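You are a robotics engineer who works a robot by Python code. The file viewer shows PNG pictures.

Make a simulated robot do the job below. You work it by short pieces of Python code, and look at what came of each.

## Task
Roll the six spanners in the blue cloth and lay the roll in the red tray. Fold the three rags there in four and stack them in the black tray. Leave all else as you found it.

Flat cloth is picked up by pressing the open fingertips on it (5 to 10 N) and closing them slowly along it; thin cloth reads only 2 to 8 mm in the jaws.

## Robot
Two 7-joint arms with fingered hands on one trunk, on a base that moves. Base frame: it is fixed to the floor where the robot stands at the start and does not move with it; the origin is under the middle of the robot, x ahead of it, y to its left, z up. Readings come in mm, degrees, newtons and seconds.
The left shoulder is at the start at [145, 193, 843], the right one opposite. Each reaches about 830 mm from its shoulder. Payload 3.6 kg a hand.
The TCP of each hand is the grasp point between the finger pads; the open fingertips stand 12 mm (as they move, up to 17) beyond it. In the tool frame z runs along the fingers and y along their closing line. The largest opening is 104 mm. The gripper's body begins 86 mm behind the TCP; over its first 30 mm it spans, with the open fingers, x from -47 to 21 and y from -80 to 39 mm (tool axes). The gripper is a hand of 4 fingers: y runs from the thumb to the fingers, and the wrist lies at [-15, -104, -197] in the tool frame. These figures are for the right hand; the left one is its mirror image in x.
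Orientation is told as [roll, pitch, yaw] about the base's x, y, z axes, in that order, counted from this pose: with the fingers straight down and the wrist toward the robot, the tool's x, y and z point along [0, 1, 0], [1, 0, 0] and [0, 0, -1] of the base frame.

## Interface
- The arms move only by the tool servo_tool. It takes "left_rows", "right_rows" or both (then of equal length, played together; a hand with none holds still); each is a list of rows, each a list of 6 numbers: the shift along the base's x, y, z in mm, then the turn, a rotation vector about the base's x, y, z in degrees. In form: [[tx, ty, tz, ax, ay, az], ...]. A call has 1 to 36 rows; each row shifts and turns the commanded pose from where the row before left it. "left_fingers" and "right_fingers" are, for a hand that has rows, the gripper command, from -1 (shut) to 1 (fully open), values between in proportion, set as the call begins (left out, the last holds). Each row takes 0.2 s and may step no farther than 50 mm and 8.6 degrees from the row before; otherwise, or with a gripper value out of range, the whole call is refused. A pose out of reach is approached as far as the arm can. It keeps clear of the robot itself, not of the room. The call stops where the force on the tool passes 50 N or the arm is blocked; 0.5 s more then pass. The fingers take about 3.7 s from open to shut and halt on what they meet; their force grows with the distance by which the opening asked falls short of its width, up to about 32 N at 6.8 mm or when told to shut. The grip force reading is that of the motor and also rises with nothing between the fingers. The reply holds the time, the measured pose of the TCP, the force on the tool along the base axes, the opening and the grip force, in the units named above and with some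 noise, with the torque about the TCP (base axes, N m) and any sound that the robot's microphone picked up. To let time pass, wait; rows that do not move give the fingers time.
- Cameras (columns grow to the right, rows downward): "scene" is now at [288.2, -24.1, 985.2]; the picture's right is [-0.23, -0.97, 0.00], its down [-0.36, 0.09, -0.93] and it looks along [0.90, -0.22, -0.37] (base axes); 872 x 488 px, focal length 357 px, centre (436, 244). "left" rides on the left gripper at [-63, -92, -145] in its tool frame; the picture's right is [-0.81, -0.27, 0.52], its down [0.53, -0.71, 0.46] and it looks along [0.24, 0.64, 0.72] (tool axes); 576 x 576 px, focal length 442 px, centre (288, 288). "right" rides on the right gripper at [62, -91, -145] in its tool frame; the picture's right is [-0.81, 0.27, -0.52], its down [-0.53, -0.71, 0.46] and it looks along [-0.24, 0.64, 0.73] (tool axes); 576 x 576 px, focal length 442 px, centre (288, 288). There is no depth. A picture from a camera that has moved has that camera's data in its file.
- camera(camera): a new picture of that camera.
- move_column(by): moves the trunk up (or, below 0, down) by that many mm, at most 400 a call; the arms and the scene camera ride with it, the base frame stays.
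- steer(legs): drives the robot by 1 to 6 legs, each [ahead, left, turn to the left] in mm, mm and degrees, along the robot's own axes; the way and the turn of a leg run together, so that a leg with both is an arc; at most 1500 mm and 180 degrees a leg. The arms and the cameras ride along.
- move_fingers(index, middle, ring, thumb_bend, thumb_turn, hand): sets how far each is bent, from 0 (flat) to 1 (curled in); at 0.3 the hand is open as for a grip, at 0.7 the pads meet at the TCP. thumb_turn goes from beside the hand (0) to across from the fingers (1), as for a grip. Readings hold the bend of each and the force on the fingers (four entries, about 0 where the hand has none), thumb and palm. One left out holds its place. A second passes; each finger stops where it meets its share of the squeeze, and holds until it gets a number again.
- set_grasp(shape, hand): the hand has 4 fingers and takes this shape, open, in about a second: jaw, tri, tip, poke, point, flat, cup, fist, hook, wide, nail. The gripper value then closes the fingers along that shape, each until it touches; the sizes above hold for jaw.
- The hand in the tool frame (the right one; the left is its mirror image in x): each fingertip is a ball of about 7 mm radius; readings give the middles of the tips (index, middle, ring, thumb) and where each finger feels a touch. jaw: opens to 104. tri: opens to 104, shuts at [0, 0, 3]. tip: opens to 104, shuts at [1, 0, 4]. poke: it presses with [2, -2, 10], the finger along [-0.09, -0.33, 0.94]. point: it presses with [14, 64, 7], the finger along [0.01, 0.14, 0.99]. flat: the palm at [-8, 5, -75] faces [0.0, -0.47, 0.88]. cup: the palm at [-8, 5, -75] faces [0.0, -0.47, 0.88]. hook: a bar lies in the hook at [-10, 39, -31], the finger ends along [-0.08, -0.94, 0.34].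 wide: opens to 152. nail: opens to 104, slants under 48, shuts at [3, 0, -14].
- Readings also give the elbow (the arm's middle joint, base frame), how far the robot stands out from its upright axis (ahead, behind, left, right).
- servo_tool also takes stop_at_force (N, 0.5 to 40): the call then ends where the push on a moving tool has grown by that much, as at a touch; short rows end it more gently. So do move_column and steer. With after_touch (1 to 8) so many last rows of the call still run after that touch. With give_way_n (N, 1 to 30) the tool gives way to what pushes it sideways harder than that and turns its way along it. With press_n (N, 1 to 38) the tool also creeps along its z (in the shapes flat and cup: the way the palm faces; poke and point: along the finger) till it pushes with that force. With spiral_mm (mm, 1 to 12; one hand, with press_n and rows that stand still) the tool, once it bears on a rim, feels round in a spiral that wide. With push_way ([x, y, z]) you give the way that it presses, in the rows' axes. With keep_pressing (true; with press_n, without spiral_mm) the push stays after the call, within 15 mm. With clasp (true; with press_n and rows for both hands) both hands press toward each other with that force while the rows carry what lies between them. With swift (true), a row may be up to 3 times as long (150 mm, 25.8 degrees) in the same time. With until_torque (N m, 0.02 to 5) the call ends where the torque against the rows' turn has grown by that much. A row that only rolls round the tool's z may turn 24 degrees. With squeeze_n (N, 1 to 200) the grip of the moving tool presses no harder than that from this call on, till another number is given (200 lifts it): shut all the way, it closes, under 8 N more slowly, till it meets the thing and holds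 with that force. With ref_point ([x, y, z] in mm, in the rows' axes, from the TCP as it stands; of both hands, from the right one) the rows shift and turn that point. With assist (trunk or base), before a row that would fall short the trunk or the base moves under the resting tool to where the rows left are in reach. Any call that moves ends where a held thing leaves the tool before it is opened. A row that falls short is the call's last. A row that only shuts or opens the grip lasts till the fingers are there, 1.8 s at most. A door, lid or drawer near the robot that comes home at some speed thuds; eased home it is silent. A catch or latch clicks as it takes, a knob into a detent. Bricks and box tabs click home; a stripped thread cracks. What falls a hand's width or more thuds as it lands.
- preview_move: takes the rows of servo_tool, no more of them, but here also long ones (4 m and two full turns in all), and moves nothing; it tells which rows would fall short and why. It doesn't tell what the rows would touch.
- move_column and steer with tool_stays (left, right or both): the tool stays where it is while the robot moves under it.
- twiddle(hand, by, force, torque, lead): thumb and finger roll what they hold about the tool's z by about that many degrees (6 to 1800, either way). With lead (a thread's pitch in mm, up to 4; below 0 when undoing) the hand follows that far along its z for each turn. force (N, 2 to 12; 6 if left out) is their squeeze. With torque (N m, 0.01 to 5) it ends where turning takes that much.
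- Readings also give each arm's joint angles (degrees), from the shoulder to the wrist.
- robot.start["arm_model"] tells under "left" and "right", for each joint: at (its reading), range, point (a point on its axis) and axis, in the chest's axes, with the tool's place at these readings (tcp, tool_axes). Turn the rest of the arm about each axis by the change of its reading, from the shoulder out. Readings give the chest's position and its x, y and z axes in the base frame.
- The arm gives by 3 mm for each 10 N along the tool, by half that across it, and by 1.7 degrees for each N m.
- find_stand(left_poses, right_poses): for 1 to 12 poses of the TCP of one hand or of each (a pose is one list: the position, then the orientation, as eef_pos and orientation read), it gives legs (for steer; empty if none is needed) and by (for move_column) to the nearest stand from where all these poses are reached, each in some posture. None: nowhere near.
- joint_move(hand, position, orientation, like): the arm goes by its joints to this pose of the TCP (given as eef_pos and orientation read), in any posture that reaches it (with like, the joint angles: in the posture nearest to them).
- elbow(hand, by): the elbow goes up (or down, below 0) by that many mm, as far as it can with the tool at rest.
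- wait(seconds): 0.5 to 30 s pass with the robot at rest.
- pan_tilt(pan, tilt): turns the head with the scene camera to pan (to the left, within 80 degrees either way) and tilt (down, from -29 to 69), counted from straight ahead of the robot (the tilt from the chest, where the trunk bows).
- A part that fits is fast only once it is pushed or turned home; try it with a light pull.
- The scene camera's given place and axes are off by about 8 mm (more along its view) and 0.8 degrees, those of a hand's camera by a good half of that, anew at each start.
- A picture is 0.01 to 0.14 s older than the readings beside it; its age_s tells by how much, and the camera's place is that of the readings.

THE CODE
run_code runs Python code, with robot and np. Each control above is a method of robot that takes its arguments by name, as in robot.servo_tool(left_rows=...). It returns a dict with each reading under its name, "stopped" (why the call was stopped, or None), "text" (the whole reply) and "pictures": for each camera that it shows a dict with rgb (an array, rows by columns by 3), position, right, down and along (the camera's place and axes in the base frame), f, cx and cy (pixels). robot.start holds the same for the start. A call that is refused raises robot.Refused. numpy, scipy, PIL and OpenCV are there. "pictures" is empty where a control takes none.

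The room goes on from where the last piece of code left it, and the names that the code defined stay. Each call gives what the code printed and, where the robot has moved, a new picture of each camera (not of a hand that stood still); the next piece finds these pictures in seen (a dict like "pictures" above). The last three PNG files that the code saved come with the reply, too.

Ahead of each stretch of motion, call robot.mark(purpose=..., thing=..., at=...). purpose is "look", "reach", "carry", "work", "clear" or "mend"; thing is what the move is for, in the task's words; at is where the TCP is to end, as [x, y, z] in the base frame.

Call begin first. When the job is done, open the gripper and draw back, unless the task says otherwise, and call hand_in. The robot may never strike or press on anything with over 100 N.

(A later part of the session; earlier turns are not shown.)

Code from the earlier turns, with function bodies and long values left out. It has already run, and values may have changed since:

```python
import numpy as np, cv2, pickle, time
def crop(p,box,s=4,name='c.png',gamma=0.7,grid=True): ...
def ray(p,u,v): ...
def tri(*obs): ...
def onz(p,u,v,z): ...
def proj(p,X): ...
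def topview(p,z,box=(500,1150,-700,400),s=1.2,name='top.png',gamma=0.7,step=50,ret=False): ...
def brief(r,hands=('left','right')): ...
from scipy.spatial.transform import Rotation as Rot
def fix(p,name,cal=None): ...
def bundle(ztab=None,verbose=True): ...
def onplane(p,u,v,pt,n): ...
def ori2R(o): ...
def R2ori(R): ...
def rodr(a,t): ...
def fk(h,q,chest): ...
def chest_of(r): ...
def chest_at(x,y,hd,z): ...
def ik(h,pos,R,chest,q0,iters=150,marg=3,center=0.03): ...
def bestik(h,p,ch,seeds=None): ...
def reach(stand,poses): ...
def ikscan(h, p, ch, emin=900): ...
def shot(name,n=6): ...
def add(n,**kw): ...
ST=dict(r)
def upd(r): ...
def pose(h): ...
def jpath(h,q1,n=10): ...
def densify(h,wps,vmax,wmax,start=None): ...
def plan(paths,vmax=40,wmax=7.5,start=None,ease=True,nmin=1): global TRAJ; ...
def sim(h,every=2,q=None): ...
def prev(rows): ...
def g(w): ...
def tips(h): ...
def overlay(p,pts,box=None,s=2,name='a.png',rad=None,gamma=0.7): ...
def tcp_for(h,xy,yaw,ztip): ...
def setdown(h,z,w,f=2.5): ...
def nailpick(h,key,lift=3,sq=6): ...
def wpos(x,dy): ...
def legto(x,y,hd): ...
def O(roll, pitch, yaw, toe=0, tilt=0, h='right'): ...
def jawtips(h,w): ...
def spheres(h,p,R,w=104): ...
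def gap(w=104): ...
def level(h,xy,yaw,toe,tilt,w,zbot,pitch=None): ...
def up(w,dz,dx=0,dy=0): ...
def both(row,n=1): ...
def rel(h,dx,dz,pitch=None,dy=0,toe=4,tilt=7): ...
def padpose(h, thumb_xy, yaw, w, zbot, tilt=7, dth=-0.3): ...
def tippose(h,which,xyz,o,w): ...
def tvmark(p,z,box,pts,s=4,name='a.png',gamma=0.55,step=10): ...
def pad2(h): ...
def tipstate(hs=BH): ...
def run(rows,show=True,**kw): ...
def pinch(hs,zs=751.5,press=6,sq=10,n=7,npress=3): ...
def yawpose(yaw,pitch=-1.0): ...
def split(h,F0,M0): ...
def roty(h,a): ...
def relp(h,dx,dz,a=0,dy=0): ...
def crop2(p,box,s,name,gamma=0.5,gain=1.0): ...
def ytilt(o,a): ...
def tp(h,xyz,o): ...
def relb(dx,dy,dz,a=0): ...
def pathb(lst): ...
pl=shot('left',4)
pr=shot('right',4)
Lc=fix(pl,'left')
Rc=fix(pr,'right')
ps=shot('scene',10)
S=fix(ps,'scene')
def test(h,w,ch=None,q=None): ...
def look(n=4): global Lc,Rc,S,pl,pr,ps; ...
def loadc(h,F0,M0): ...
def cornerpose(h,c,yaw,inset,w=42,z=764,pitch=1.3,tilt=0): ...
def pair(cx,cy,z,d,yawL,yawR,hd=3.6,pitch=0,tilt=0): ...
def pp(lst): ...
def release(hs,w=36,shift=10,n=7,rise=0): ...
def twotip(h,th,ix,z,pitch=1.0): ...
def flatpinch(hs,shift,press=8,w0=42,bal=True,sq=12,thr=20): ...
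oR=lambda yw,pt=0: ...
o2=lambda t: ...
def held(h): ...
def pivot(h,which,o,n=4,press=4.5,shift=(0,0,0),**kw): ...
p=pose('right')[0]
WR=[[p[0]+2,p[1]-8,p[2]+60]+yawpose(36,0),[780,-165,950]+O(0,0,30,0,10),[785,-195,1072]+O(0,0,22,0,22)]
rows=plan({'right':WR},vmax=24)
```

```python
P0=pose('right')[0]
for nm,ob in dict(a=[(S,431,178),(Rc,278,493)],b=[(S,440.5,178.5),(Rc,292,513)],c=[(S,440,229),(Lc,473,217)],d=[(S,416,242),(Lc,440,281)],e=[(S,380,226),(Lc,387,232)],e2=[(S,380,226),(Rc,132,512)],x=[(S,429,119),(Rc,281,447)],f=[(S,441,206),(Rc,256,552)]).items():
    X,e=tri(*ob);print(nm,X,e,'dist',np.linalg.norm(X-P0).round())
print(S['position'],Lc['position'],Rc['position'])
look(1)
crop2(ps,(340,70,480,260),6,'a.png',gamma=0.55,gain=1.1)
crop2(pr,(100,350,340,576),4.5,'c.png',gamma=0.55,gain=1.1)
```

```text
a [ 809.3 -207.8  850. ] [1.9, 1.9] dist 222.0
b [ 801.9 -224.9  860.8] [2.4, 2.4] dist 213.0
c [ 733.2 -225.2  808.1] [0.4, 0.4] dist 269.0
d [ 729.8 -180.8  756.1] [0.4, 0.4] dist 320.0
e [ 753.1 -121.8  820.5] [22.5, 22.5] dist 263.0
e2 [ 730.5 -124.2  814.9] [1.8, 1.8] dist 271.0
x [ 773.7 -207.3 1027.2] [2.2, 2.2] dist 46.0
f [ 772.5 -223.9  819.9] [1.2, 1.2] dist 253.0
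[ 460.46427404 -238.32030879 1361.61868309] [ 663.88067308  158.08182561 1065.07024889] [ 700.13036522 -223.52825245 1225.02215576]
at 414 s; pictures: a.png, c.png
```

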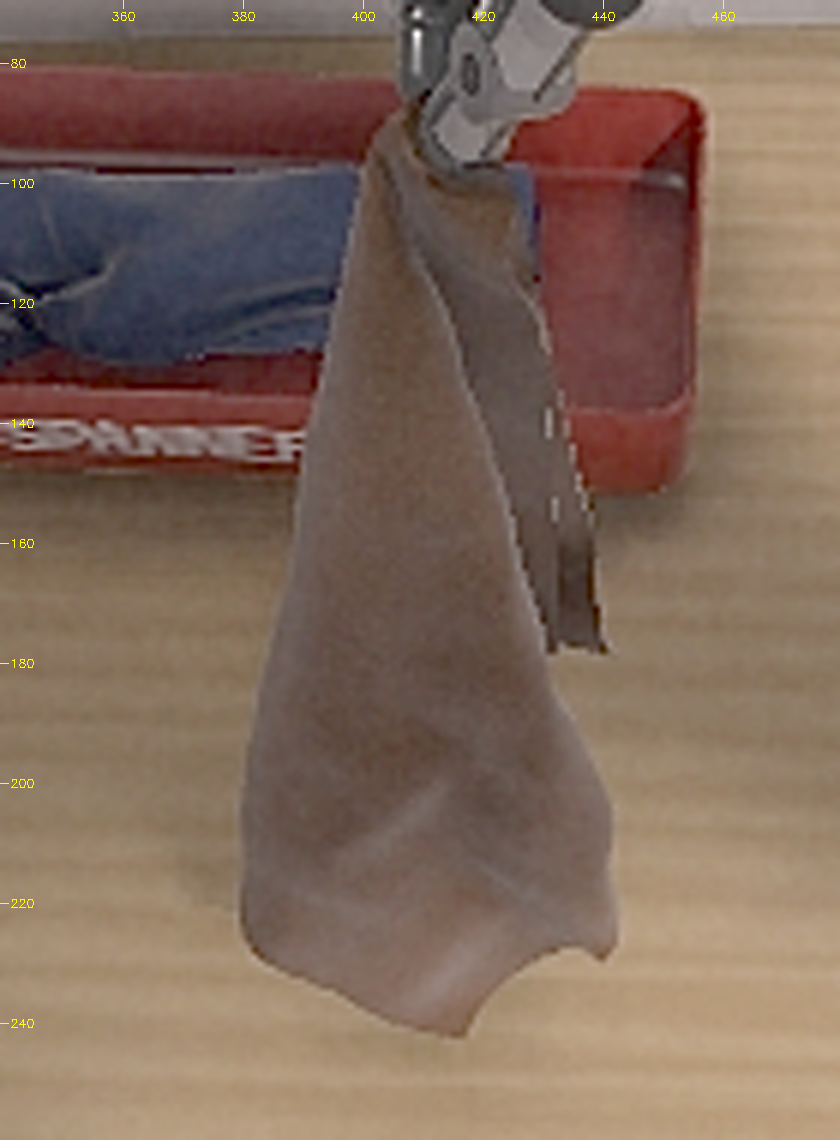

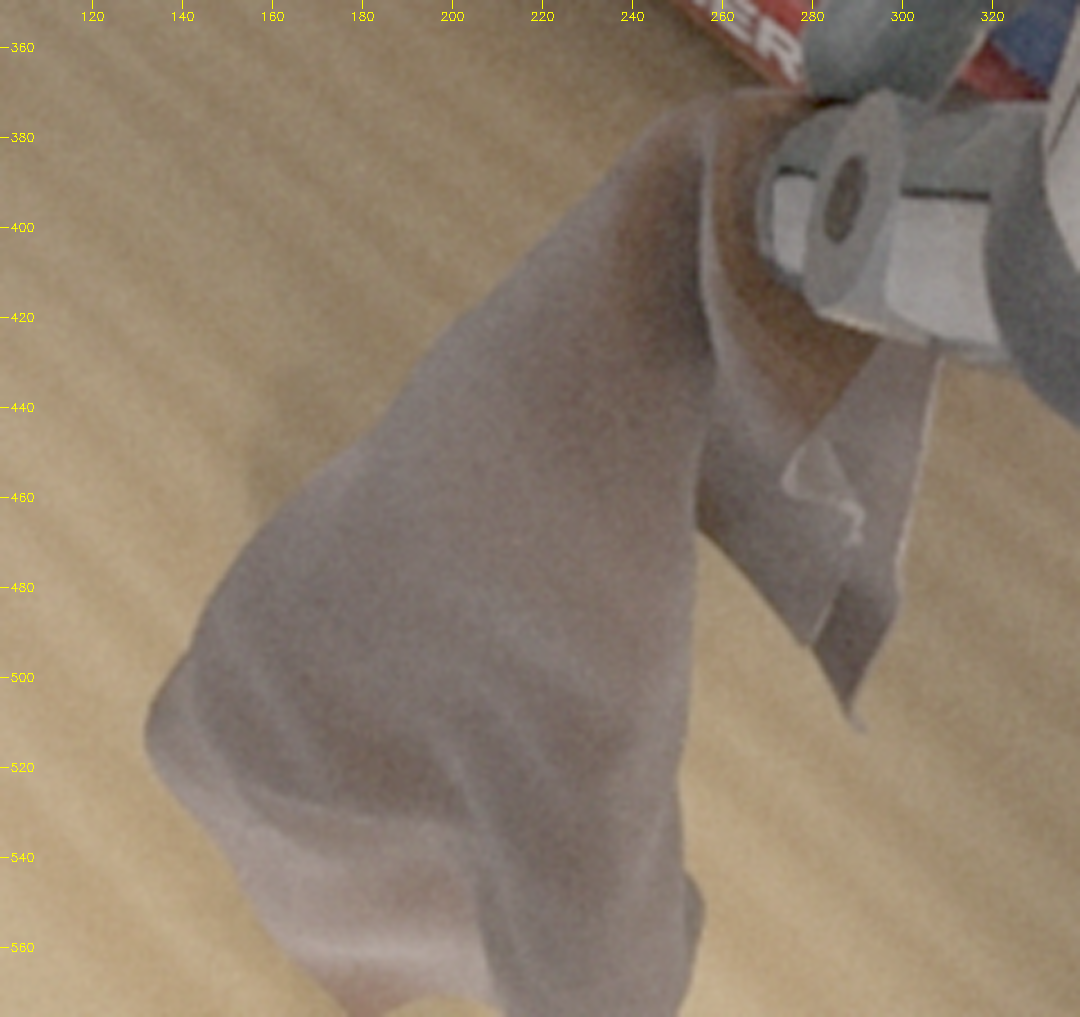

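```python
R0=pose('right')[1]
def rotz(R,a): return list((Rot.from_euler('z',a,degrees=True)*Rot.from_matrix(R)).as_euler('xyz',degrees=True))
for P in ([800,-230,1070],[800,-300,1070],[720,-200,1070]):
    q=None
    for a in (-30,-60,-90,-120,-150):
        q=test('right',P+rotz(R0,a),q=q)
q=None
for a in (30,60,90,120):
    q=test('right',[680,-200,1070]+rotz(R0,a),q=q)
```

```text
right [ 800. -230. 1070.  180.  -22.   82.] e12.1 [  43.  -11.  -13.   24.  162. -113.   52.] el [ 564. -344. 1041.] wr [ 768. -257.  856.] sh [ 390. -424. 1290.]
right [ 800. -230. 1070.  180.  -22.   52.] e8.5 [  46.  -14.   -7.   16.  162. -113.   24.] el [ 575. -332. 1054.] wr [ 764. -244.  853.] sh [ 390. -424. 1290.]
right [ 800. -230. 1070.  180.  -22.   22.] e11.0 [  48.  -17.    1.   12.  162. -113.   -2.] el [ 580. -323. 1062.] wr [ 760. -231.  855.] sh [ 390. -424. 1290.]
right [ 800. -230. 1070.  180.  -22.   -8.] e17.4 [  48.  -18.    9.   14.  162. -113.  -28.] el [ 577. -317. 1062.] wr [ 759. -221.  859.] sh [ 390. -424. 1290.]
right [ 800. -230. 1070.  180.  -22.  -38.] e26.7 [  45.  -20.   15.   19.  162. -113.  -52.] el [ 566. -311. 1056.] wr [ 761. -218.  863.] sh [ 390. -424. 1290.]
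right [ 800. -300. 1070.  180.  -22.   82.] e5.6 [  39.   -6.   -7.   33.  162. -113.   61.] el [ 550. -378. 1024.] wr [ 776. -323.  852.] sh [ 390. -424. 1290.]
right [ 800. -300. 1070.  180.  -22.   52.] e0.3 [  41.  -13.   17.   29.  145. -113.   39.] el [ 555. -351. 1033.] wr [ 774. -309.  848.] sh [ 390. -424. 1290.]
right [ 800. -300. 1070.  180.  -22.   22.] e0.2 [  44.  -17.   32.   25.  138. -113.   13.] el [ 562. -337. 1043.] wr [ 773. -295.  848.] sh [ 390. -424. 1290.]
right [ 800. -300. 1070.  180.  -22.   -8.] e3.3 [  45.  -14.   14.   20.  162. -113.  -19.] el [ 573. -345. 1048.] wr [ 775. -283.  850.] sh [ 390. -424. 1290.]
right [ 800. -300. 1070.  180.  -22.  -38.] e12.6 [  44.  -16.   21.   24.  162. -113.  -43.] el [ 566. -336. 1045.] wr [ 776. -278.  855.] sh [ 390. -424. 1290.]
right [ 720. -200. 1070.  180.  -22.   82.] e0.1 [  27.  -18.   -5.   45.  147. -110.   54.] el [ 482. -319. 1009.] wr [ 702. -221.  848.] sh [ 390. -424. 1290.]
right [ 720. -200. 1070.  180.  -22.   52.] e0.1 [  26.  -21.   -1.   45.  149. -106.   28.] el [ 476. -306. 1012.] wr [ 694. -209.  848.] sh [ 390. -424. 1290.]
right [ 720. -200. 1070.  180.  -22.   22.] e0.1 [  27.  -21.   -4.   41.  158. -105.   -3.] el [ 483. -304. 1016.] wr [ 693. -195.  848.] sh [ 390. -424. 1290.]
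right [ 720. -200. 1070.  180.  -22.   -8.] e12.2 [  31.  -21.   -1.   36.  162. -109.  -30.] el [ 501. -304. 1022.] wr [ 704. -198.  845.] sh [ 390. -424. 1290.]
right [ 720. -200. 1070.  180.  -22.  -38.] e25.7 [  32.  -21.    3.   35.  162. -113.  -57.] el [ 508. -306. 1024.] wr [ 714. -209.  846.] sh [ 390. -424. 1290.]
right [ 680. -200. 1070.  180.  -22.  142.] e12.8 [  41.    9.  -76.   57. -162. -113.   75.] el [ 543. -433. 1016.] wr [ 678. -234.  856.] sh [ 390. -424. 1290.]
right [ 680. -200. 1070.  180.  -22.  172.] e32.3 [  39.   11.  -73.   63. -162. -113.  106.] el [ 535. -446. 1013.] wr [ 675. -239.  866.] sh [ 390. -424. 1290.]
right [ 680. -200. 1070.  180.  -22. -158.] e45.7 [  33.    9.  -63.   65. -162. -113.  144.] el [ 513. -440. 1002.] wr [ 670. -234.  872.] sh [ 390. -424. 1290.]
right [ 680. -200. 1070. -180.  -22. -128.] e55.1 [  33.    9.  -64.   67. -157. -113.  170.] el [ 512. -440. 1001.] wr [ 663. -227.  876.] sh [ 390. -424. 1290.]
at 414 s; pictures: none, as the robot has not moved
```

```python
o0=list(ST['right_orientation'])
def rotz(o,a): return list((Rot.from_euler('z',a,degrees=True)*Rot.from_euler('xyz',o,degrees=True)).as_euler('xyz',degrees=True))
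def R2ori(R): return list(Rot.from_matrix(R@ori2R([0,0,0]).T).as_euler('xyz',degrees=True))
for P in ([800,-230,1070],[800,-300,1070]):
    q=None
    for a in (-30,-60,-90,-120,-150):
        q=test('right',P+rotz(o0,a),q=q)
q=None
for a in (30,60,90,120):
    q=test('right',[680,-200,1070]+rotz(o0,a),q=q)
```

```text
right [ 800. -230. 1070.   22.    0.   -8.] e0.0 [ 66.  34. -58. 127.  33. -92.  90.] el [ 627. -565. 1141.] wr [ 684. -302. 1247.] sh [ 390. -424. 1290.]
right [ 800. -230. 1070.   22.    0.  -38.] e0.0 [  96.   27.  -92.  124.   42. -104.  141.] el [ 685. -523. 1254.] wr [ 664. -234. 1247.] sh [ 390. -424. 1290.]
right [ 800. -230. 1070.   22.    0.  -68.] e5.8 [ 105.   14.  -99.  110.   61. -113.  170.] el [ 702. -454. 1294.] wr [ 685. -168. 1250.] sh [ 390. -424. 1290.]
right [ 800. -230. 1070.   22.   -0.  -98.] e60.0 [ 112.   -2. -109.   75.   88. -113.  170.] el [ 696. -369. 1330.] wr [ 790. -104. 1258.] sh [ 390. -424. 1290.]
right [ 800. -230. 1070.   22.    0. -128.] e68.3 [ 116.  -21. -145.   39.  131. -111.  170.] el [ 665. -279. 1333.] wr [ 871.  -93. 1251.] sh [ 390. -424. 1290.]
right [ 800. -300. 1070.   22.    0.   -8.] e0.0 [ 59.  46. -49. 131.  38. -87.  83.] el [ 583. -622. 1143.] wr [ 684. -372. 1247.] sh [ 390. -424. 1290.]
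right [ 800. -300. 1070.   22.    0.  -38.] e0.1 [  88.   41.  -83.  131.   38. -103.  131.] el [ 647. -593. 1228.] wr [ 664. -304. 1247.] sh [ 390. -424. 1290.]
right [ 800. -300. 1070.   22.    0.  -68.] e0.1 [ 106.   27. -102.  121.   59. -112.  170.] el [ 688. -520. 1300.] wr [ 680. -236. 1247.] sh [ 390. -424. 1290.]
right [ 800. -300. 1070.   22.   -0.  -98.] e60.2 [ 110.   18. -103.   95.   79. -113.  170.] el [ 698. -474. 1319.] wr [ 781. -202. 1265.] sh [ 390. -424. 1290.]
right [ 800. -300. 1070.   22.    0. -128.] e75.5 [ 127.   -8. -145.   64.  132. -100.  170.] el [ 676. -345. 1392.] wr [ 867. -171. 1262.] sh [ 390. -424. 1290.]
right [ 680. -200. 1070.   22.    0.   52.] e0.0 [ 63.  40. -54. 129.  70. -72.  35.] el [ 607. -594. 1140.] wr [ 684. -336. 1247.] sh [ 390. -424. 1290.]
right [ 680. -200. 1070.   22.    0.   82.] e0.0 [ 75.  37. -64. 113.  97. -71.  -3.] el [ 641. -574. 1178.] wr [ 752. -316. 1247.] sh [ 390. -424. 1290.]
right [ 680. -200. 1070.   22.    0.  112.] e0.0 [ 84.  27. -73.  97. 113. -83. -34.] el [ 675. -522. 1205.] wr [ 800. -264. 1247.] sh [ 390. -424. 1290.]
right [ 680. -200. 1070.   22.    0.  142.] e0.0 [ 94.  15. -85.  84. 123. -96. -60.] el [ 698. -460. 1244.] wr [ 816. -196. 1247.] sh [ 390. -424. 1290.]
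at 414 s; pictures: none, as the robot has not moved
```

```python
for P in ([670,-200,1080],[650,-230,1080],[690,-240,1080]):
    q=None
    for a in (60,120,140,160):
        q=test('right',P+rotz(o0,a),q=q)
for yaw,tilt in ((-55,45),(-55,65),(-55,85),(-35,65),(-35,85)):
    test('left',[676,-190,878]+O(0,0,yaw,0,tilt,'left'))
```

```text
right [ 670. -200. 1080.   22.    0.   82.] e0.0 [ 73.  36. -60. 116.  95. -75.   0.] el [ 638. -571. 1167.] wr [ 742. -316. 1257.] sh [ 390. -424. 1290.]
right [ 670. -200. 1080.   22.    0.  142.] e0.0 [ 94.  16. -84.  87. 124. -95. -58.] el [ 698. -464. 1247.] wr [ 806. -196. 1257.] sh [ 390. -424. 1290.]
right [ 670. -200. 1080.   22.    0.  162.] e0.0 [ 100.    9.  -93.   82.  128. -102.  -75.] el [ 703. -423. 1275.] wr [ 796. -149. 1257.] sh [ 390. -424. 1290.]
right [ 670. -200. 1080.   22.    0. -178.] e0.0 [ 106.    2. -100.   81.  129. -106.  -91.] el [ 701. -387. 1301.] wr [ 771. -109. 1257.] sh [ 390. -424. 1290.]
right [ 650. -230. 1080.   22.    0.   82.] e0.0 [ 69.  42. -57. 122.  97. -75.   0.] el [ 618. -600. 1166.] wr [ 722. -346. 1257.] sh [ 390. -424. 1290.]
right [ 650. -230. 1080.   22.    0.  142.] e0.0 [ 94.  23. -84.  96. 124. -93. -55.] el [ 691. -499. 1246.] wr [ 786. -226. 1257.] sh [ 390. -424. 1290.]
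right [ 650. -230. 1080.   22.    0.  162.] e0.0 [100.  15. -93.  92. 128. -99. -72.] el [ 701. -458. 1275.] wr [ 776. -179. 1257.] sh [ 390. -424. 1290.]
right [ 650. -230. 1080.   22.    0. -178.] e0.0 [ 106.    8. -100.   91.  129. -103.  -87.] el [ 703. -421. 1304.] wr [ 751. -139. 1257.] sh [ 390. -424. 1290.]
right [ 690. -240. 1080.   22.    0.   82.] e0.0 [ 72.  41. -57. 113. 100. -77.  -7.] el [ 624. -596. 1172.] wr [ 762. -356. 1257.] sh [ 390. -424. 1290.]
right [ 690. -240. 1080.   22.    0.  142.] e0.0 [ 96.  22. -86.  87. 125. -97. -63.] el [ 694. -493. 1256.] wr [ 826. -236. 1257.] sh [ 390. -424. 1290.]
right [ 690. -240. 1080.   22.    0.  162.] e0.0 [ 102.   14.  -95.   83.  128. -103.  -79.] el [ 702. -454. 1283.] wr [ 816. -189. 1257.] sh [ 390. -424. 1290.]
right [ 690. -240. 1080.   22.    0. -178.] e0.0 [ 108.    8. -102.   83.  128. -107.  -95.] el [ 703. -420. 1310.] wr [ 791. -149. 1257.] sh [ 390. -424. 1290.]
left [ 676. -190.  878.  -45.    0.  -55.] e0.0 [ 42.  36. -54.  89. 100. -62. -21.] el [ 501.  135. 1067.] wr [ 739.  -18. 1007.] sh [ 366.  -39. 1290.]
left [ 676. -190.  878.  -65.    0.  -55.] e0.0 [ 40.  26. -44.  69. 110. -79. -27.] el [ 508.   89. 1041.] wr [768.   2. 948.] sh [ 366.  -39. 1290.]
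left [ 676. -190.  878.  -85.    0.  -55.] e0.0 [ 43.  15. -39.  41. 116. -95. -32.] el [ 536.   34. 1036.] wr [778.   9. 880.] sh [ 366.  -39. 1290.]
left [ 676. -190.  878.  -65.    0.  -35.] e0.0 [ 24.  32. -34.  86. 107. -60. -17.] el [ 434.  116. 1026.] wr [697.  22. 948.] sh [ 366.  -39. 1290.]
left [ 676. -190.  878.  -85.    0.  -35.] e0.0 [ 24.  19. -23.  66. 113. -79. -22.] el [ 443.   59. 1002.] wr [704.  32. 880.] sh [ 366.  -39. 1290.]
at 414 s; pictures: none, as the robot has not moved
```

```python
WR=[[745,-205,1079]+rotz(o0,45),[705,-217,1082]+rotz(o0,100),[685,-225,1082]+rotz(o0,150)]
WL=[[712,40,915]+O(0,0,-37,0,44,'left'),[712,-15,910]+O(0,0,-40,0,55,'left'),[715,-75,900]+O(0,0,-42,0,65,'left')]
rows=plan({'left':WL,'right':WR},vmax=24,wmax=7)
gap(40);prev(rows);sim('right',6);sim('left',6)
robot.mark(purpose='reach',thing='brown rag corner',at=[715,-75,900])
run(rows,left_fingers=g(30));tipstate()
```

```text
min gap between hands 188 mm at row 19, end 189
preview: 22 rows: every row is in reach
left fingertips at the last pose, as now bent (base frame): [[739.0, -101.0, 898.0], [743.0, -38.0, 912.0], [750.0, -26.0, 900.0], [687.0, -53.0, 899.0]]
right fingertips at the last pose, as now bent (base frame): [[679.0, -227.0, 1080.0], [692.0, -196.0, 1132.0], [696.0, -179.0, 1133.0], [693.0, -227.0, 1080.0]]
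6 tcp [ 750. -204. 1078.] e0 [ 60.  27. -39. 109.  77. -85.   9.] wr [ 776. -337. 1256.] el [ 622. -535. 1111.]
12 tcp [ 716. -213. 1082.] e0 [ 75.  25. -55.  93. 104. -94. -28.] wr [ 826. -293. 1259.] el [ 664. -514. 1167.]
18 tcp [ 693. -221. 1082.] e0 [  90.   15.  -77.   82.  119. -106.  -63.] wr [ 829. -205. 1259.] el [ 695. -460. 1228.]
22 tcp [ 685. -225. 1082.] e0 [ 100.    9.  -91.   82.  124. -109.  -83.] wr [ 801. -153. 1259.] el [ 703. -425. 1271.]
6 tcp [712.  45. 915.] e0 [ 38.  61. -42.  80. 123. -66. -37.] wr [ 715.  224. 1049.] el [ 442.  228. 1145.]
12 tcp [712.   4. 912.] e0 [ 37.  51. -36.  75. 119. -74. -33.] wr [ 734.  197. 1024.] el [ 457.  200. 1108.]
18 tcp [713. -44. 906.] e0 [ 37.  42. -33.  70. 117. -80. -29.] wr [751. 159. 991.] el [ 475.  164. 1077.]
22 tcp [715. -75. 900.] e0 [ 37.  36. -32.  65. 115. -82. -28.] wr [761. 133. 970.] el [ 487.  138. 1061.]
stopped: None clock 418.5
  left pos [715.3, -75.1, 900.3] ori [-64.8, -0.1, -41.8] F [-0.8, -0.7, 0.9] w 26.5 gf 0.1 ff [0.0, 0.0, 0.1, 0.0, 0.0, 0.0] q [46.9, 43.5, -56.1, 65.6, 133.9, -72.5, -34.9]
  right pos [685.6, -225.1, 1081.4] ori [21.9, -0.2, 171.7] F [0.0, 0.6, -0.1] w 5.2 gf 11.9 ff [0.1, 0.0, 0.0, 0.0, 0.0, 0.0] q [97.1, 9.1, -88.0, 81.2, 121.9, -111.4, -81.4]
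   left w 26.5 gf 0.1 d 46.0 [ 0.2 22.4  4.8] [  0.4 -23.5   2.6] z [898.1 898.8] F [-0.8, -0.7, 0.9]
   right w 5.2 gf 11.9 d 13.8 [2.2 5.4 2.7] [ 0.  -8.2  2.3] z [1079.7 1079.2] F [0.0, 0.6, -0.1]
at 419 s; pictures: scene, right, left
```

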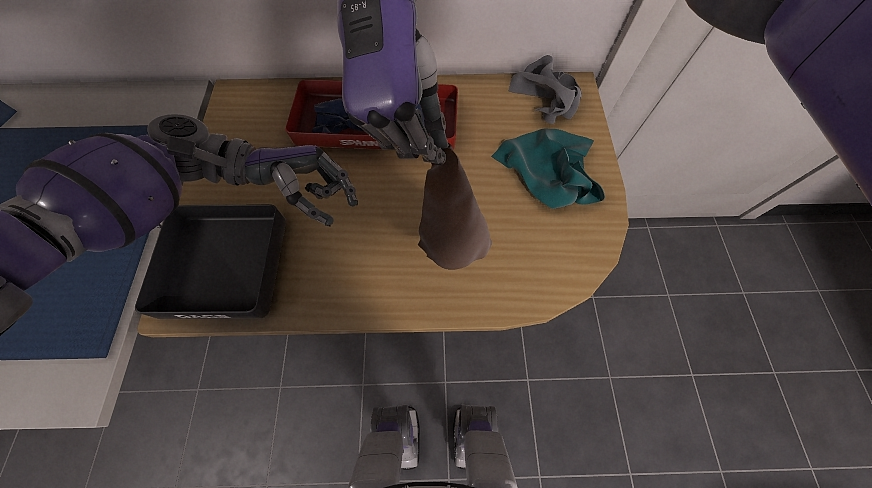

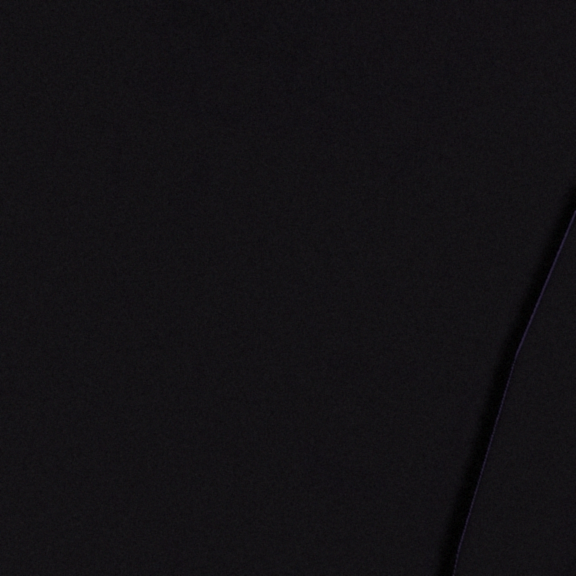

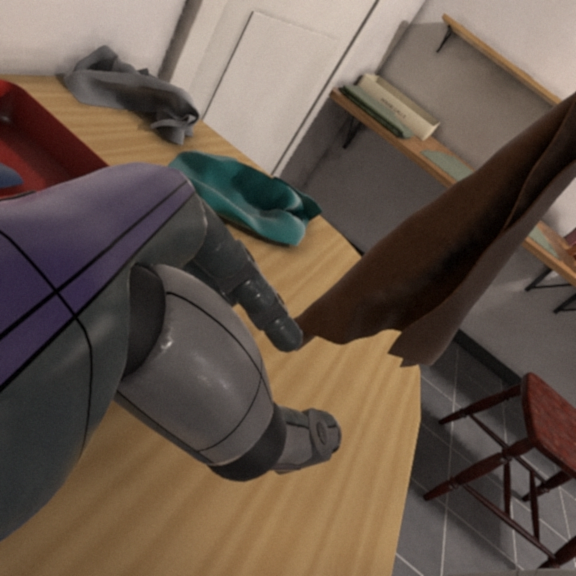

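```python
import time
look(1)
crop2(ps,(360,100,520,330),5,'a.png',gamma=0.55,gain=1.1)
crop2(pl,(200,0,576,576),2,'b.png',gamma=0.55,gain=1.1)
crop2(pr,(100,350,340,576),4.5,'c.png',gamma=0.55,gain=1.1)
```

```text
at 420 s; pictures: a.png, b.png, c.png
```

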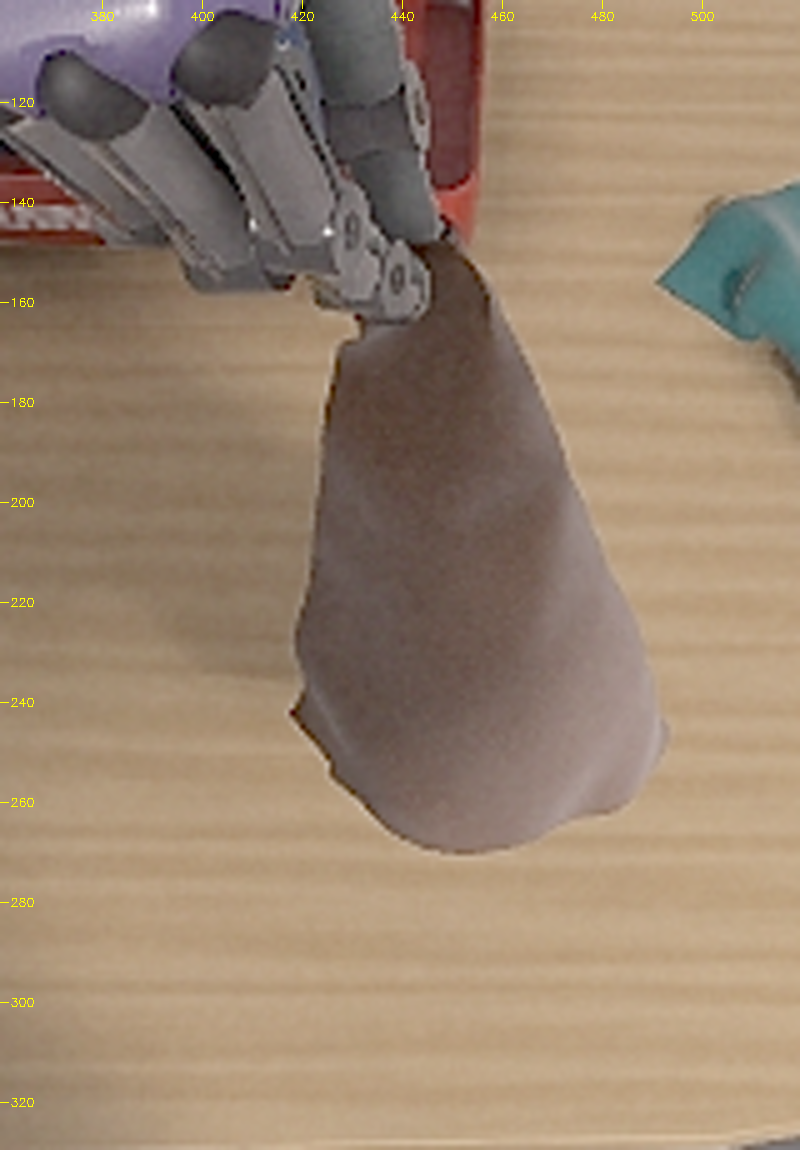

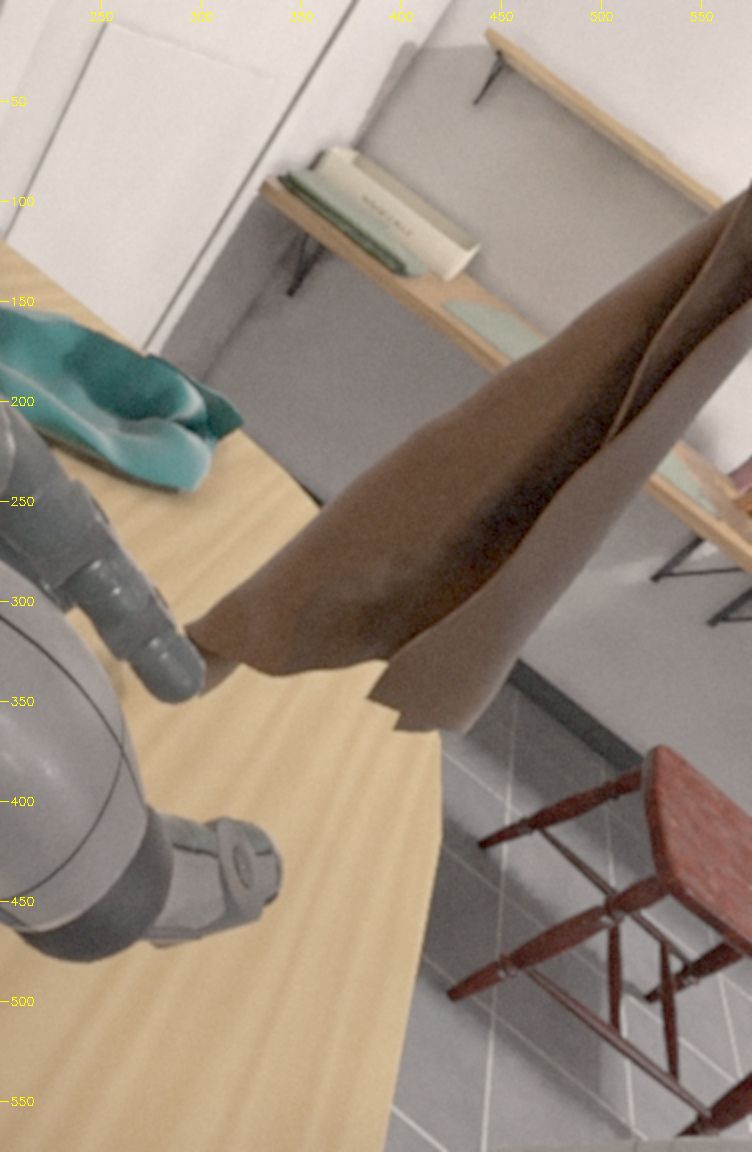

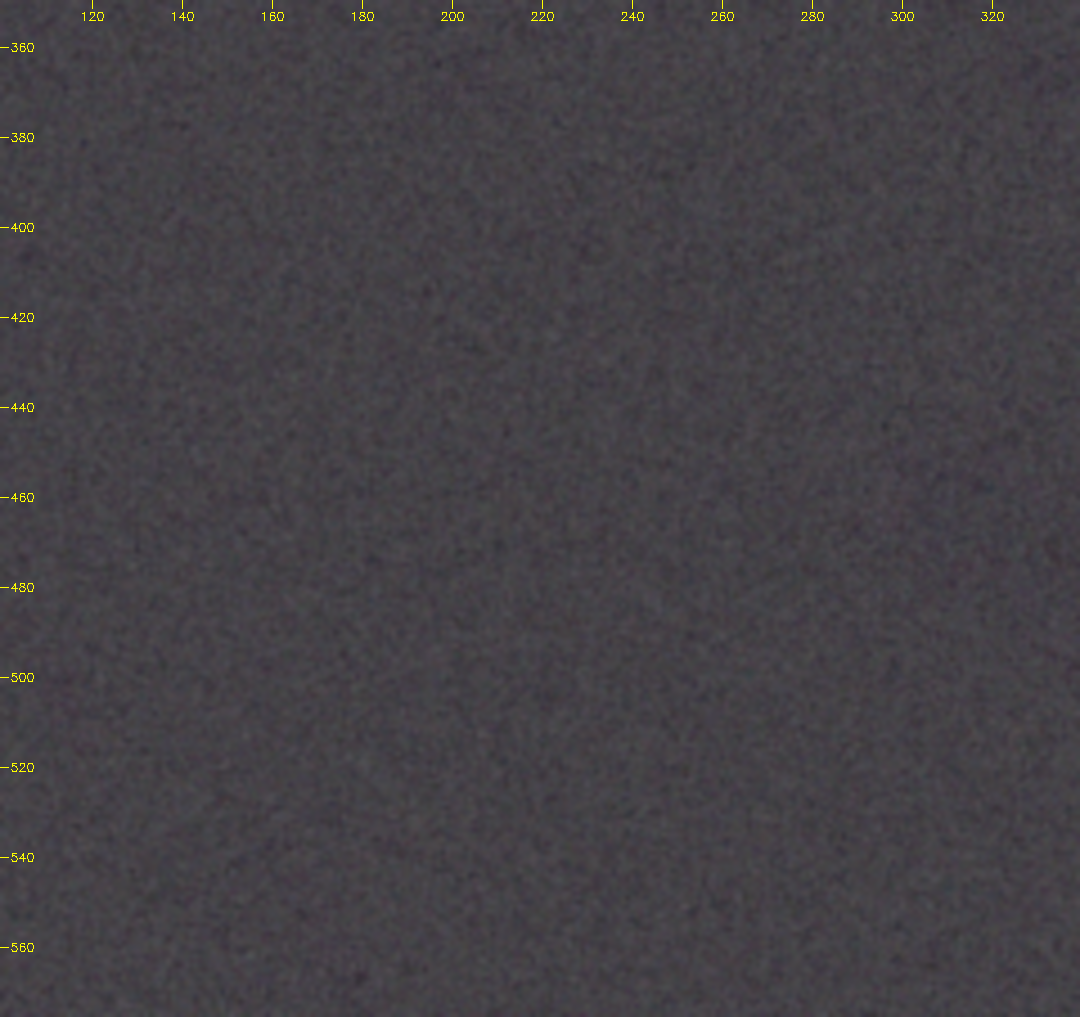

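```python
look(6)
crop2(ps,(405,215,455,275),16,'a.png',gamma=0.55,gain=1.2)
crop2(pl,(350,260,490,390),8,'b.png',gamma=0.55,gain=1.2)
print(ST['right_wrist_force'],ST['right_moment'])
```

```text
[0.0, 0.6, -0.1] [-0.06, -0.01, 0.07]
at 420 s; pictures: a.png, b.png
```

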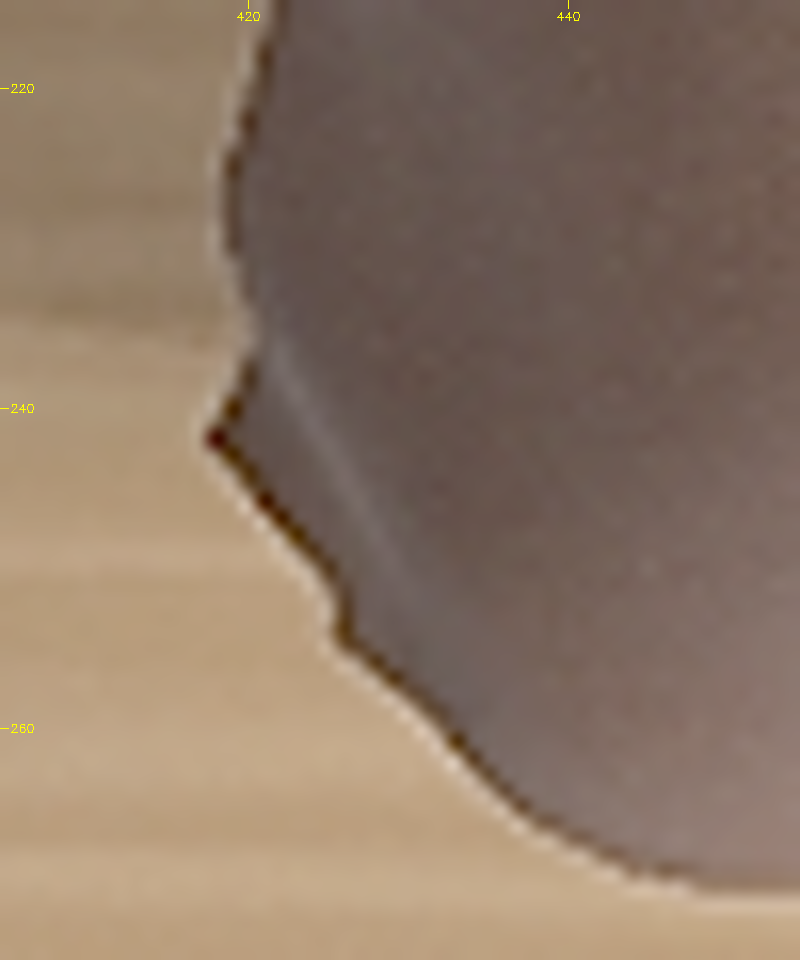

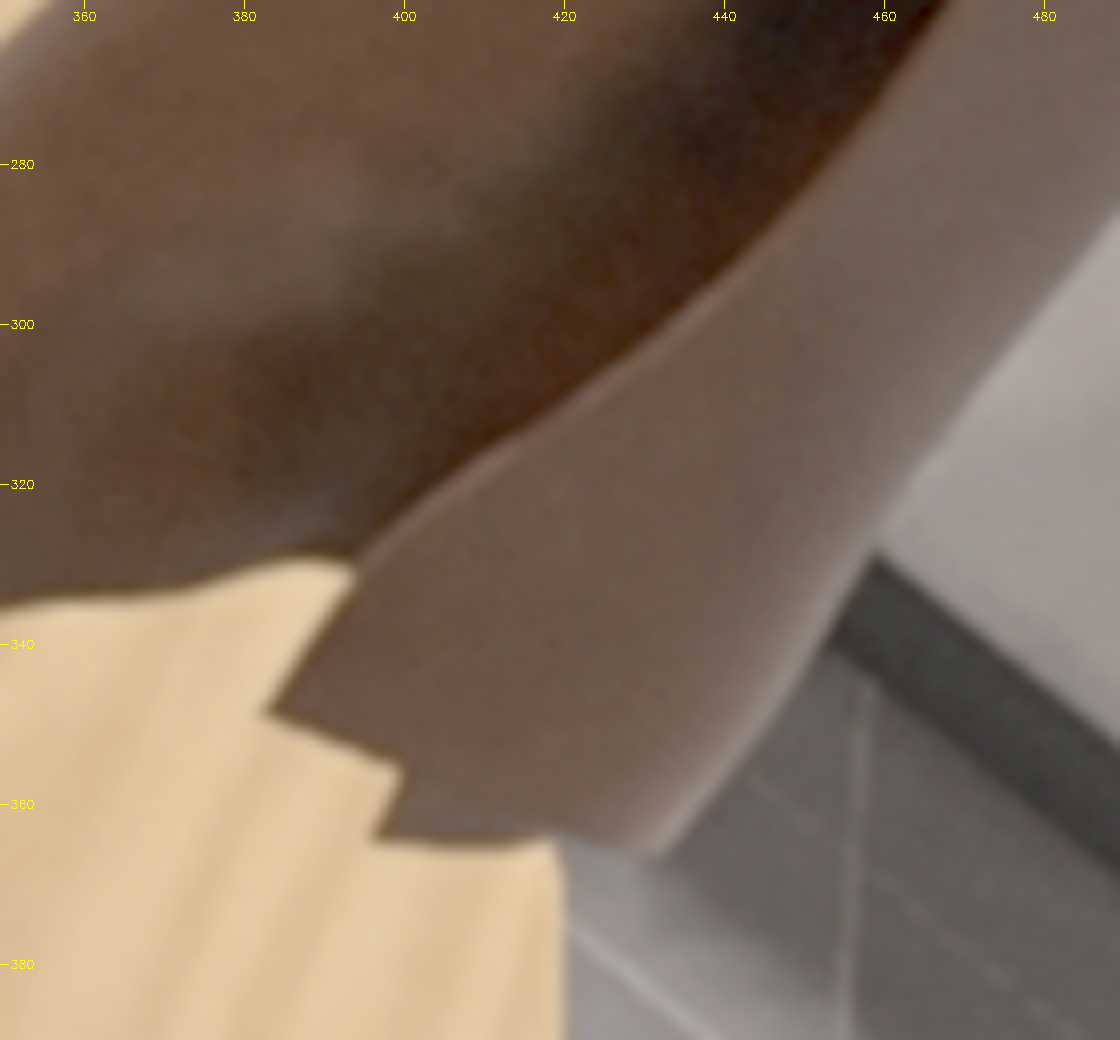

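```python
b,e=tri((S,417.3,242),(Lc,382.3,348.3));print('b',b,e)
a,e=tri((S,425.2,254.3),(Lc,396,364.2));print('a',a,e)
n_,e=tri((S,425.7,251),(Lc,399.8,355.3));print('notch',n_,e)
def epi(pa,uv,pb,lst):
    for u,v in lst: print((u,v),tri((pa,*uv),(pb,u,v)))
print('hem kink');epi(S,(420.5,235.5),Lc,[(392,333),(396,328),(402,322)])
print('hem bulge');epi(S,(418.7,227),Lc,[(412,315),(422,308),(432,301),(442,292)])
print('bottom hem');epi(S,(437,265.5),Lc,[(420,364.5),(426,365.5),(432,366.5)])
for u,v in [(470,255),(500,225),(530,187),(560,157)]:
    o,d=ray(Lc,u,v);print([ (round(t),(o+d*t).round(0).tolist(),proj(S,o+d*t).round(0).tolist()) for t in (260,275,290)])
print(Lc['position'])
```

```text
b [ 681.4 -193.5  867. ] [0.8, 0.8]
a [ 665.7 -206.3  857.4] [0.7, 0.7]
notch [ 668.2 -207.1  864.2] [0.6, 0.6]
hem kink
(392, 333) (array([ 685.1, -198. ,  878.8]), [1.1, 1.1])
(396, 328) (array([ 684.5, -198.6,  882.5]), [0.0, 0.0])
(402, 322) (array([ 683.4, -199.4,  887.5]), [1.2, 1.2])
hem bulge
(412, 315) (array([ 686.6, -195.6,  899.7]), [3.1, 3.1])
(422, 308) (array([ 684.3, -196.5,  906.5]), [2.1, 2.1])
(432, 301) (array([ 682.1, -197.4,  913.2]), [1.0, 1.0])
(442, 292) (array([ 680.2, -198.4,  920.3]), [0.5, 0.5])
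bottom hem
(420, 364.5) (array([ 649.2, -225.7,  858.3]), [1.9, 1.9])
(426, 365.5) (array([ 647. , -225.5,  861.5]), [0.8, 0.8])
(432, 366.5) (array([ 644.8, -225.2,  864.7]), [0.2, 0.2])
[(260, [686.0, -189.0, 950.0], [411.0, 212.0]), (275, [684.0, -203.0, 946.0], [422.0, 215.0]), (290, [682.0, -218.0, 943.0], [432.0, 218.0])]
[(260, [685.0, -193.0, 971.0], [413.0, 205.0]), (275, [683.0, -208.0, 968.0], [424.0, 208.0]), (290, [682.0, -222.0, 966.0], [436.0, 210.0])]
[(260, [688.0, -196.0, 993.0], [414.0, 194.0]), (275, [686.0, -211.0, 992.0], [426.0, 196.0]), (290, [684.0, -226.0, 991.0], [439.0, 198.0])]
[(260, [688.0, -197.0, 1012.0], [414.0, 185.0]), (275, [686.0, -212.0, 1011.0], [427.0, 187.0]), (290, [684.0, -227.0, 1011.0], [439.0, 189.0])]
[ 719.41557625   61.15827623 1013.26253897]
at 420 s; pictures: none, as the robot has not moved
```

```python
oP=O(0,0,-33,0,70,'left');RP=ori2R(oP)
Pp=np.array([677.6,-203.2,878.0])
nrm=np.array([-0.72,0.69,0])
Tp=Pp+2*nrm-RP@np.array([-1,0,3.7])
back=np.array([0.62,0.78,0.1])
WL=[list(Tp+back*70)+O(0,0,-37,0,68,'left'),list(Tp+back*28)+oP]
rows=plan({'left':WL},vmax=22)
gap(20);prev(rows)
robot.mark(purpose='reach',thing='brown rag corner',at=[round(v) for v in Tp])
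run(rows,left_fingers=g(19));tipstate(['left']);print(tips('left')[[0,3]].round(1))
look(4)
crop2(ps,(385,200,465,280),12,'a.png',gamma=0.55,gain=1.2)
crop2(pl,(220,250,450,470),5,'b.png',gamma=0.55,gain=1.2)
print(proj(Lc,Pp),proj(Lc,b),proj(Lc,a),proj(S,Pp))
```

```text
min gap between hands 158 mm at row 6, end 158
preview: 6 rows: every row is in reach
left fingertips at the last pose, as now bent (base frame): [[711.0, -193.0, 879.0], [718.0, -135.0, 888.0], [723.0, -123.0, 876.0], [675.0, -167.0, 880.0]]
stopped: None clock 421.8
  left pos [695.4, -177.3, 880.8] ori [-70.4, 0.0, -33.2] F [-0.5, -0.8, 0.8] w 18.1 gf 0.0 ff [0.1, 0.1, 0.0, 0.0, 0.0, 0.0] q [37.7, 39.2, -56.6, 77.8, 134.1, -52.4, -29.4]
   left w 18.1 gf 0.0 d 36.5 [-0.1 18.1  3.8] [  0.5 -18.4   2.5] z [879.6 879.5] F [-0.5, -0.8, 0.8]
[[ 708.6 -190.2  879.6]
 [ 678.8 -169.1  879.5]]
[346.43275354 390.90868029] [315.54100574 406.37111151] [337.20079232 433.24072716] [423.35910145 241.18409126]
at 422 s; pictures: scene, left, a.png, b.png
```

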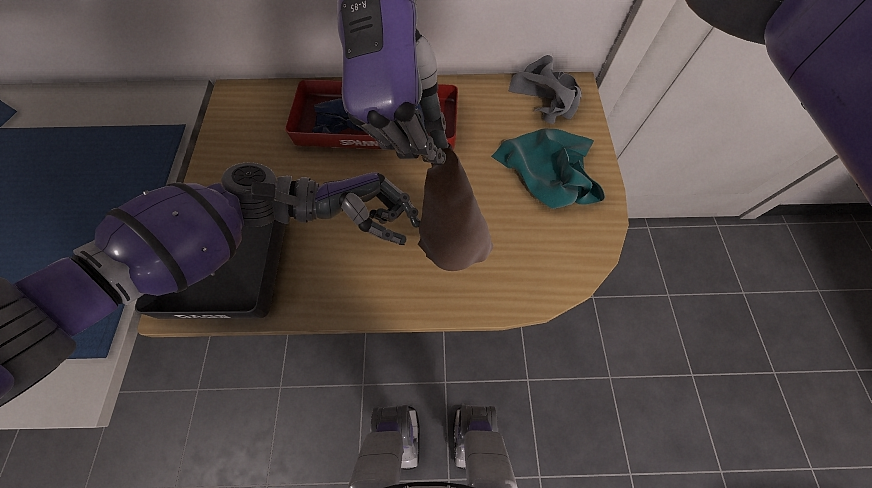

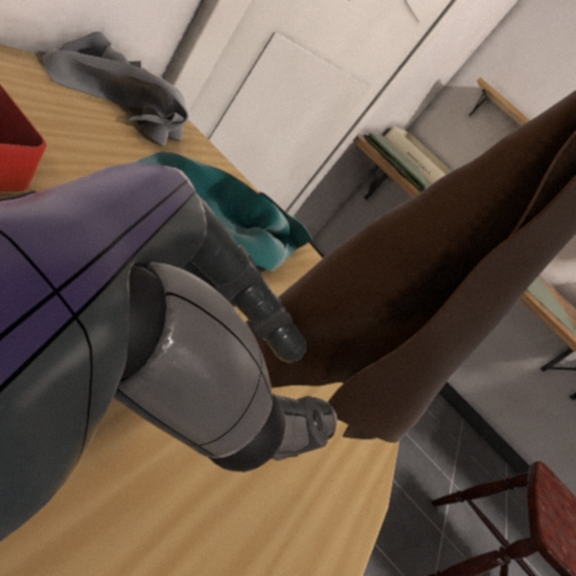

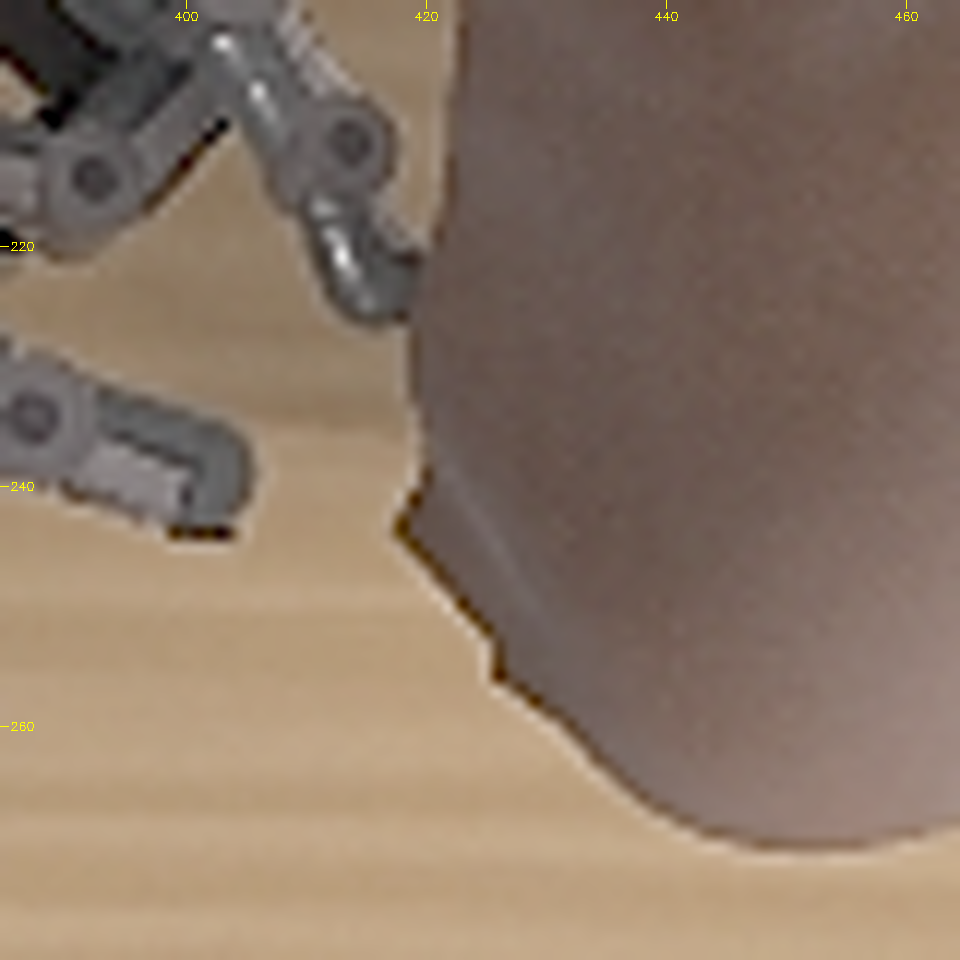

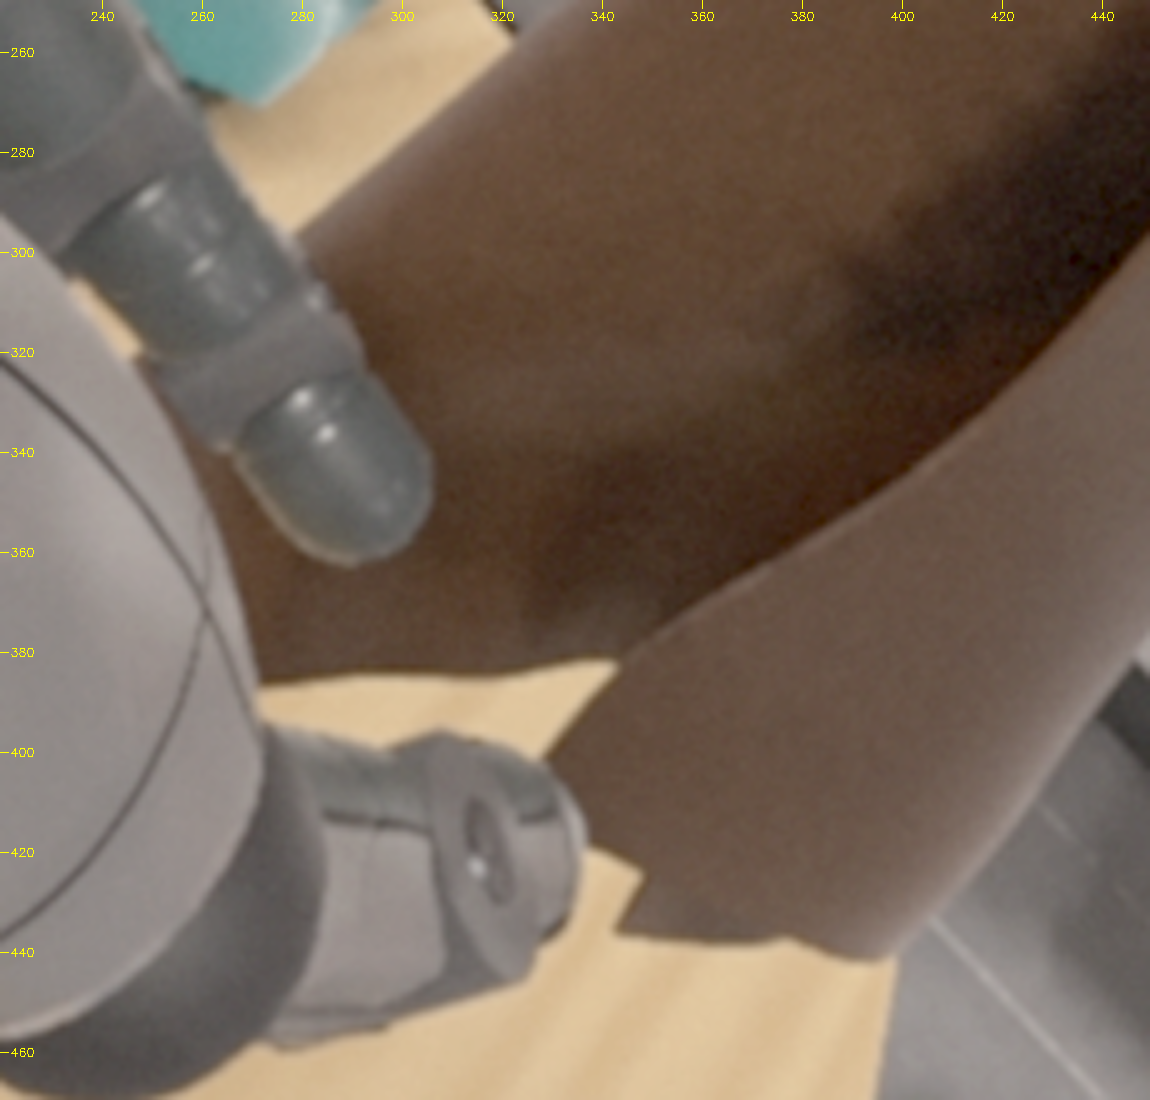

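```python
b2,e=tri((S,417.3,243.5),(Lc,321,411.5));print('b',b2,e)
a2,e=tri((S,425.6,256),(Lc,342.5,435.8));print('a',a2,e)
print(proj(S,tips('left')[[0,3]]),proj(Lc,tips('left')[[0,3]]))
d=((b2-b)+(a2-a))/2;print(d)
assert np.linalg.norm(d)<8
Pp2=Pp+d+np.array([-0.7,-0.7,0])*1.0
Tp=Pp2+2*nrm-RP@np.array([-1,0,3.7])
rows=plan({'left':[list(Tp)+oP]},vmax=12,nmin=3)
robot.mark(purpose='reach',thing='brown rag corner',at=[round(v) for v in Tp])
run(rows,show=False);print(tips('left')[[0,3]].round(1))
look(3)
crop2(ps,(385,200,465,280),12,'a.png',gamma=0.55,gain=1.2)
crop2(pl,(220,250,450,470),5,'b.png',gamma=0.55,gain=1.2)
```

```text
b [ 678.2 -193.5  867.4] [0.1, 0.1]
a [ 662.7 -207.1  857.9] [0.6, 0.6]
[[416.23197456 221.82606444]
 [400.51619354 238.96316995]] [[288.53669073 343.24430913]
 [312.37553852 420.68363959]]
[-3.1  -0.4   0.45]
[[ 687.4 -212.4  877.6]
 [ 657.6 -191.2  877.4]]
at 423 s; pictures: scene, left, a.png, b.png
```

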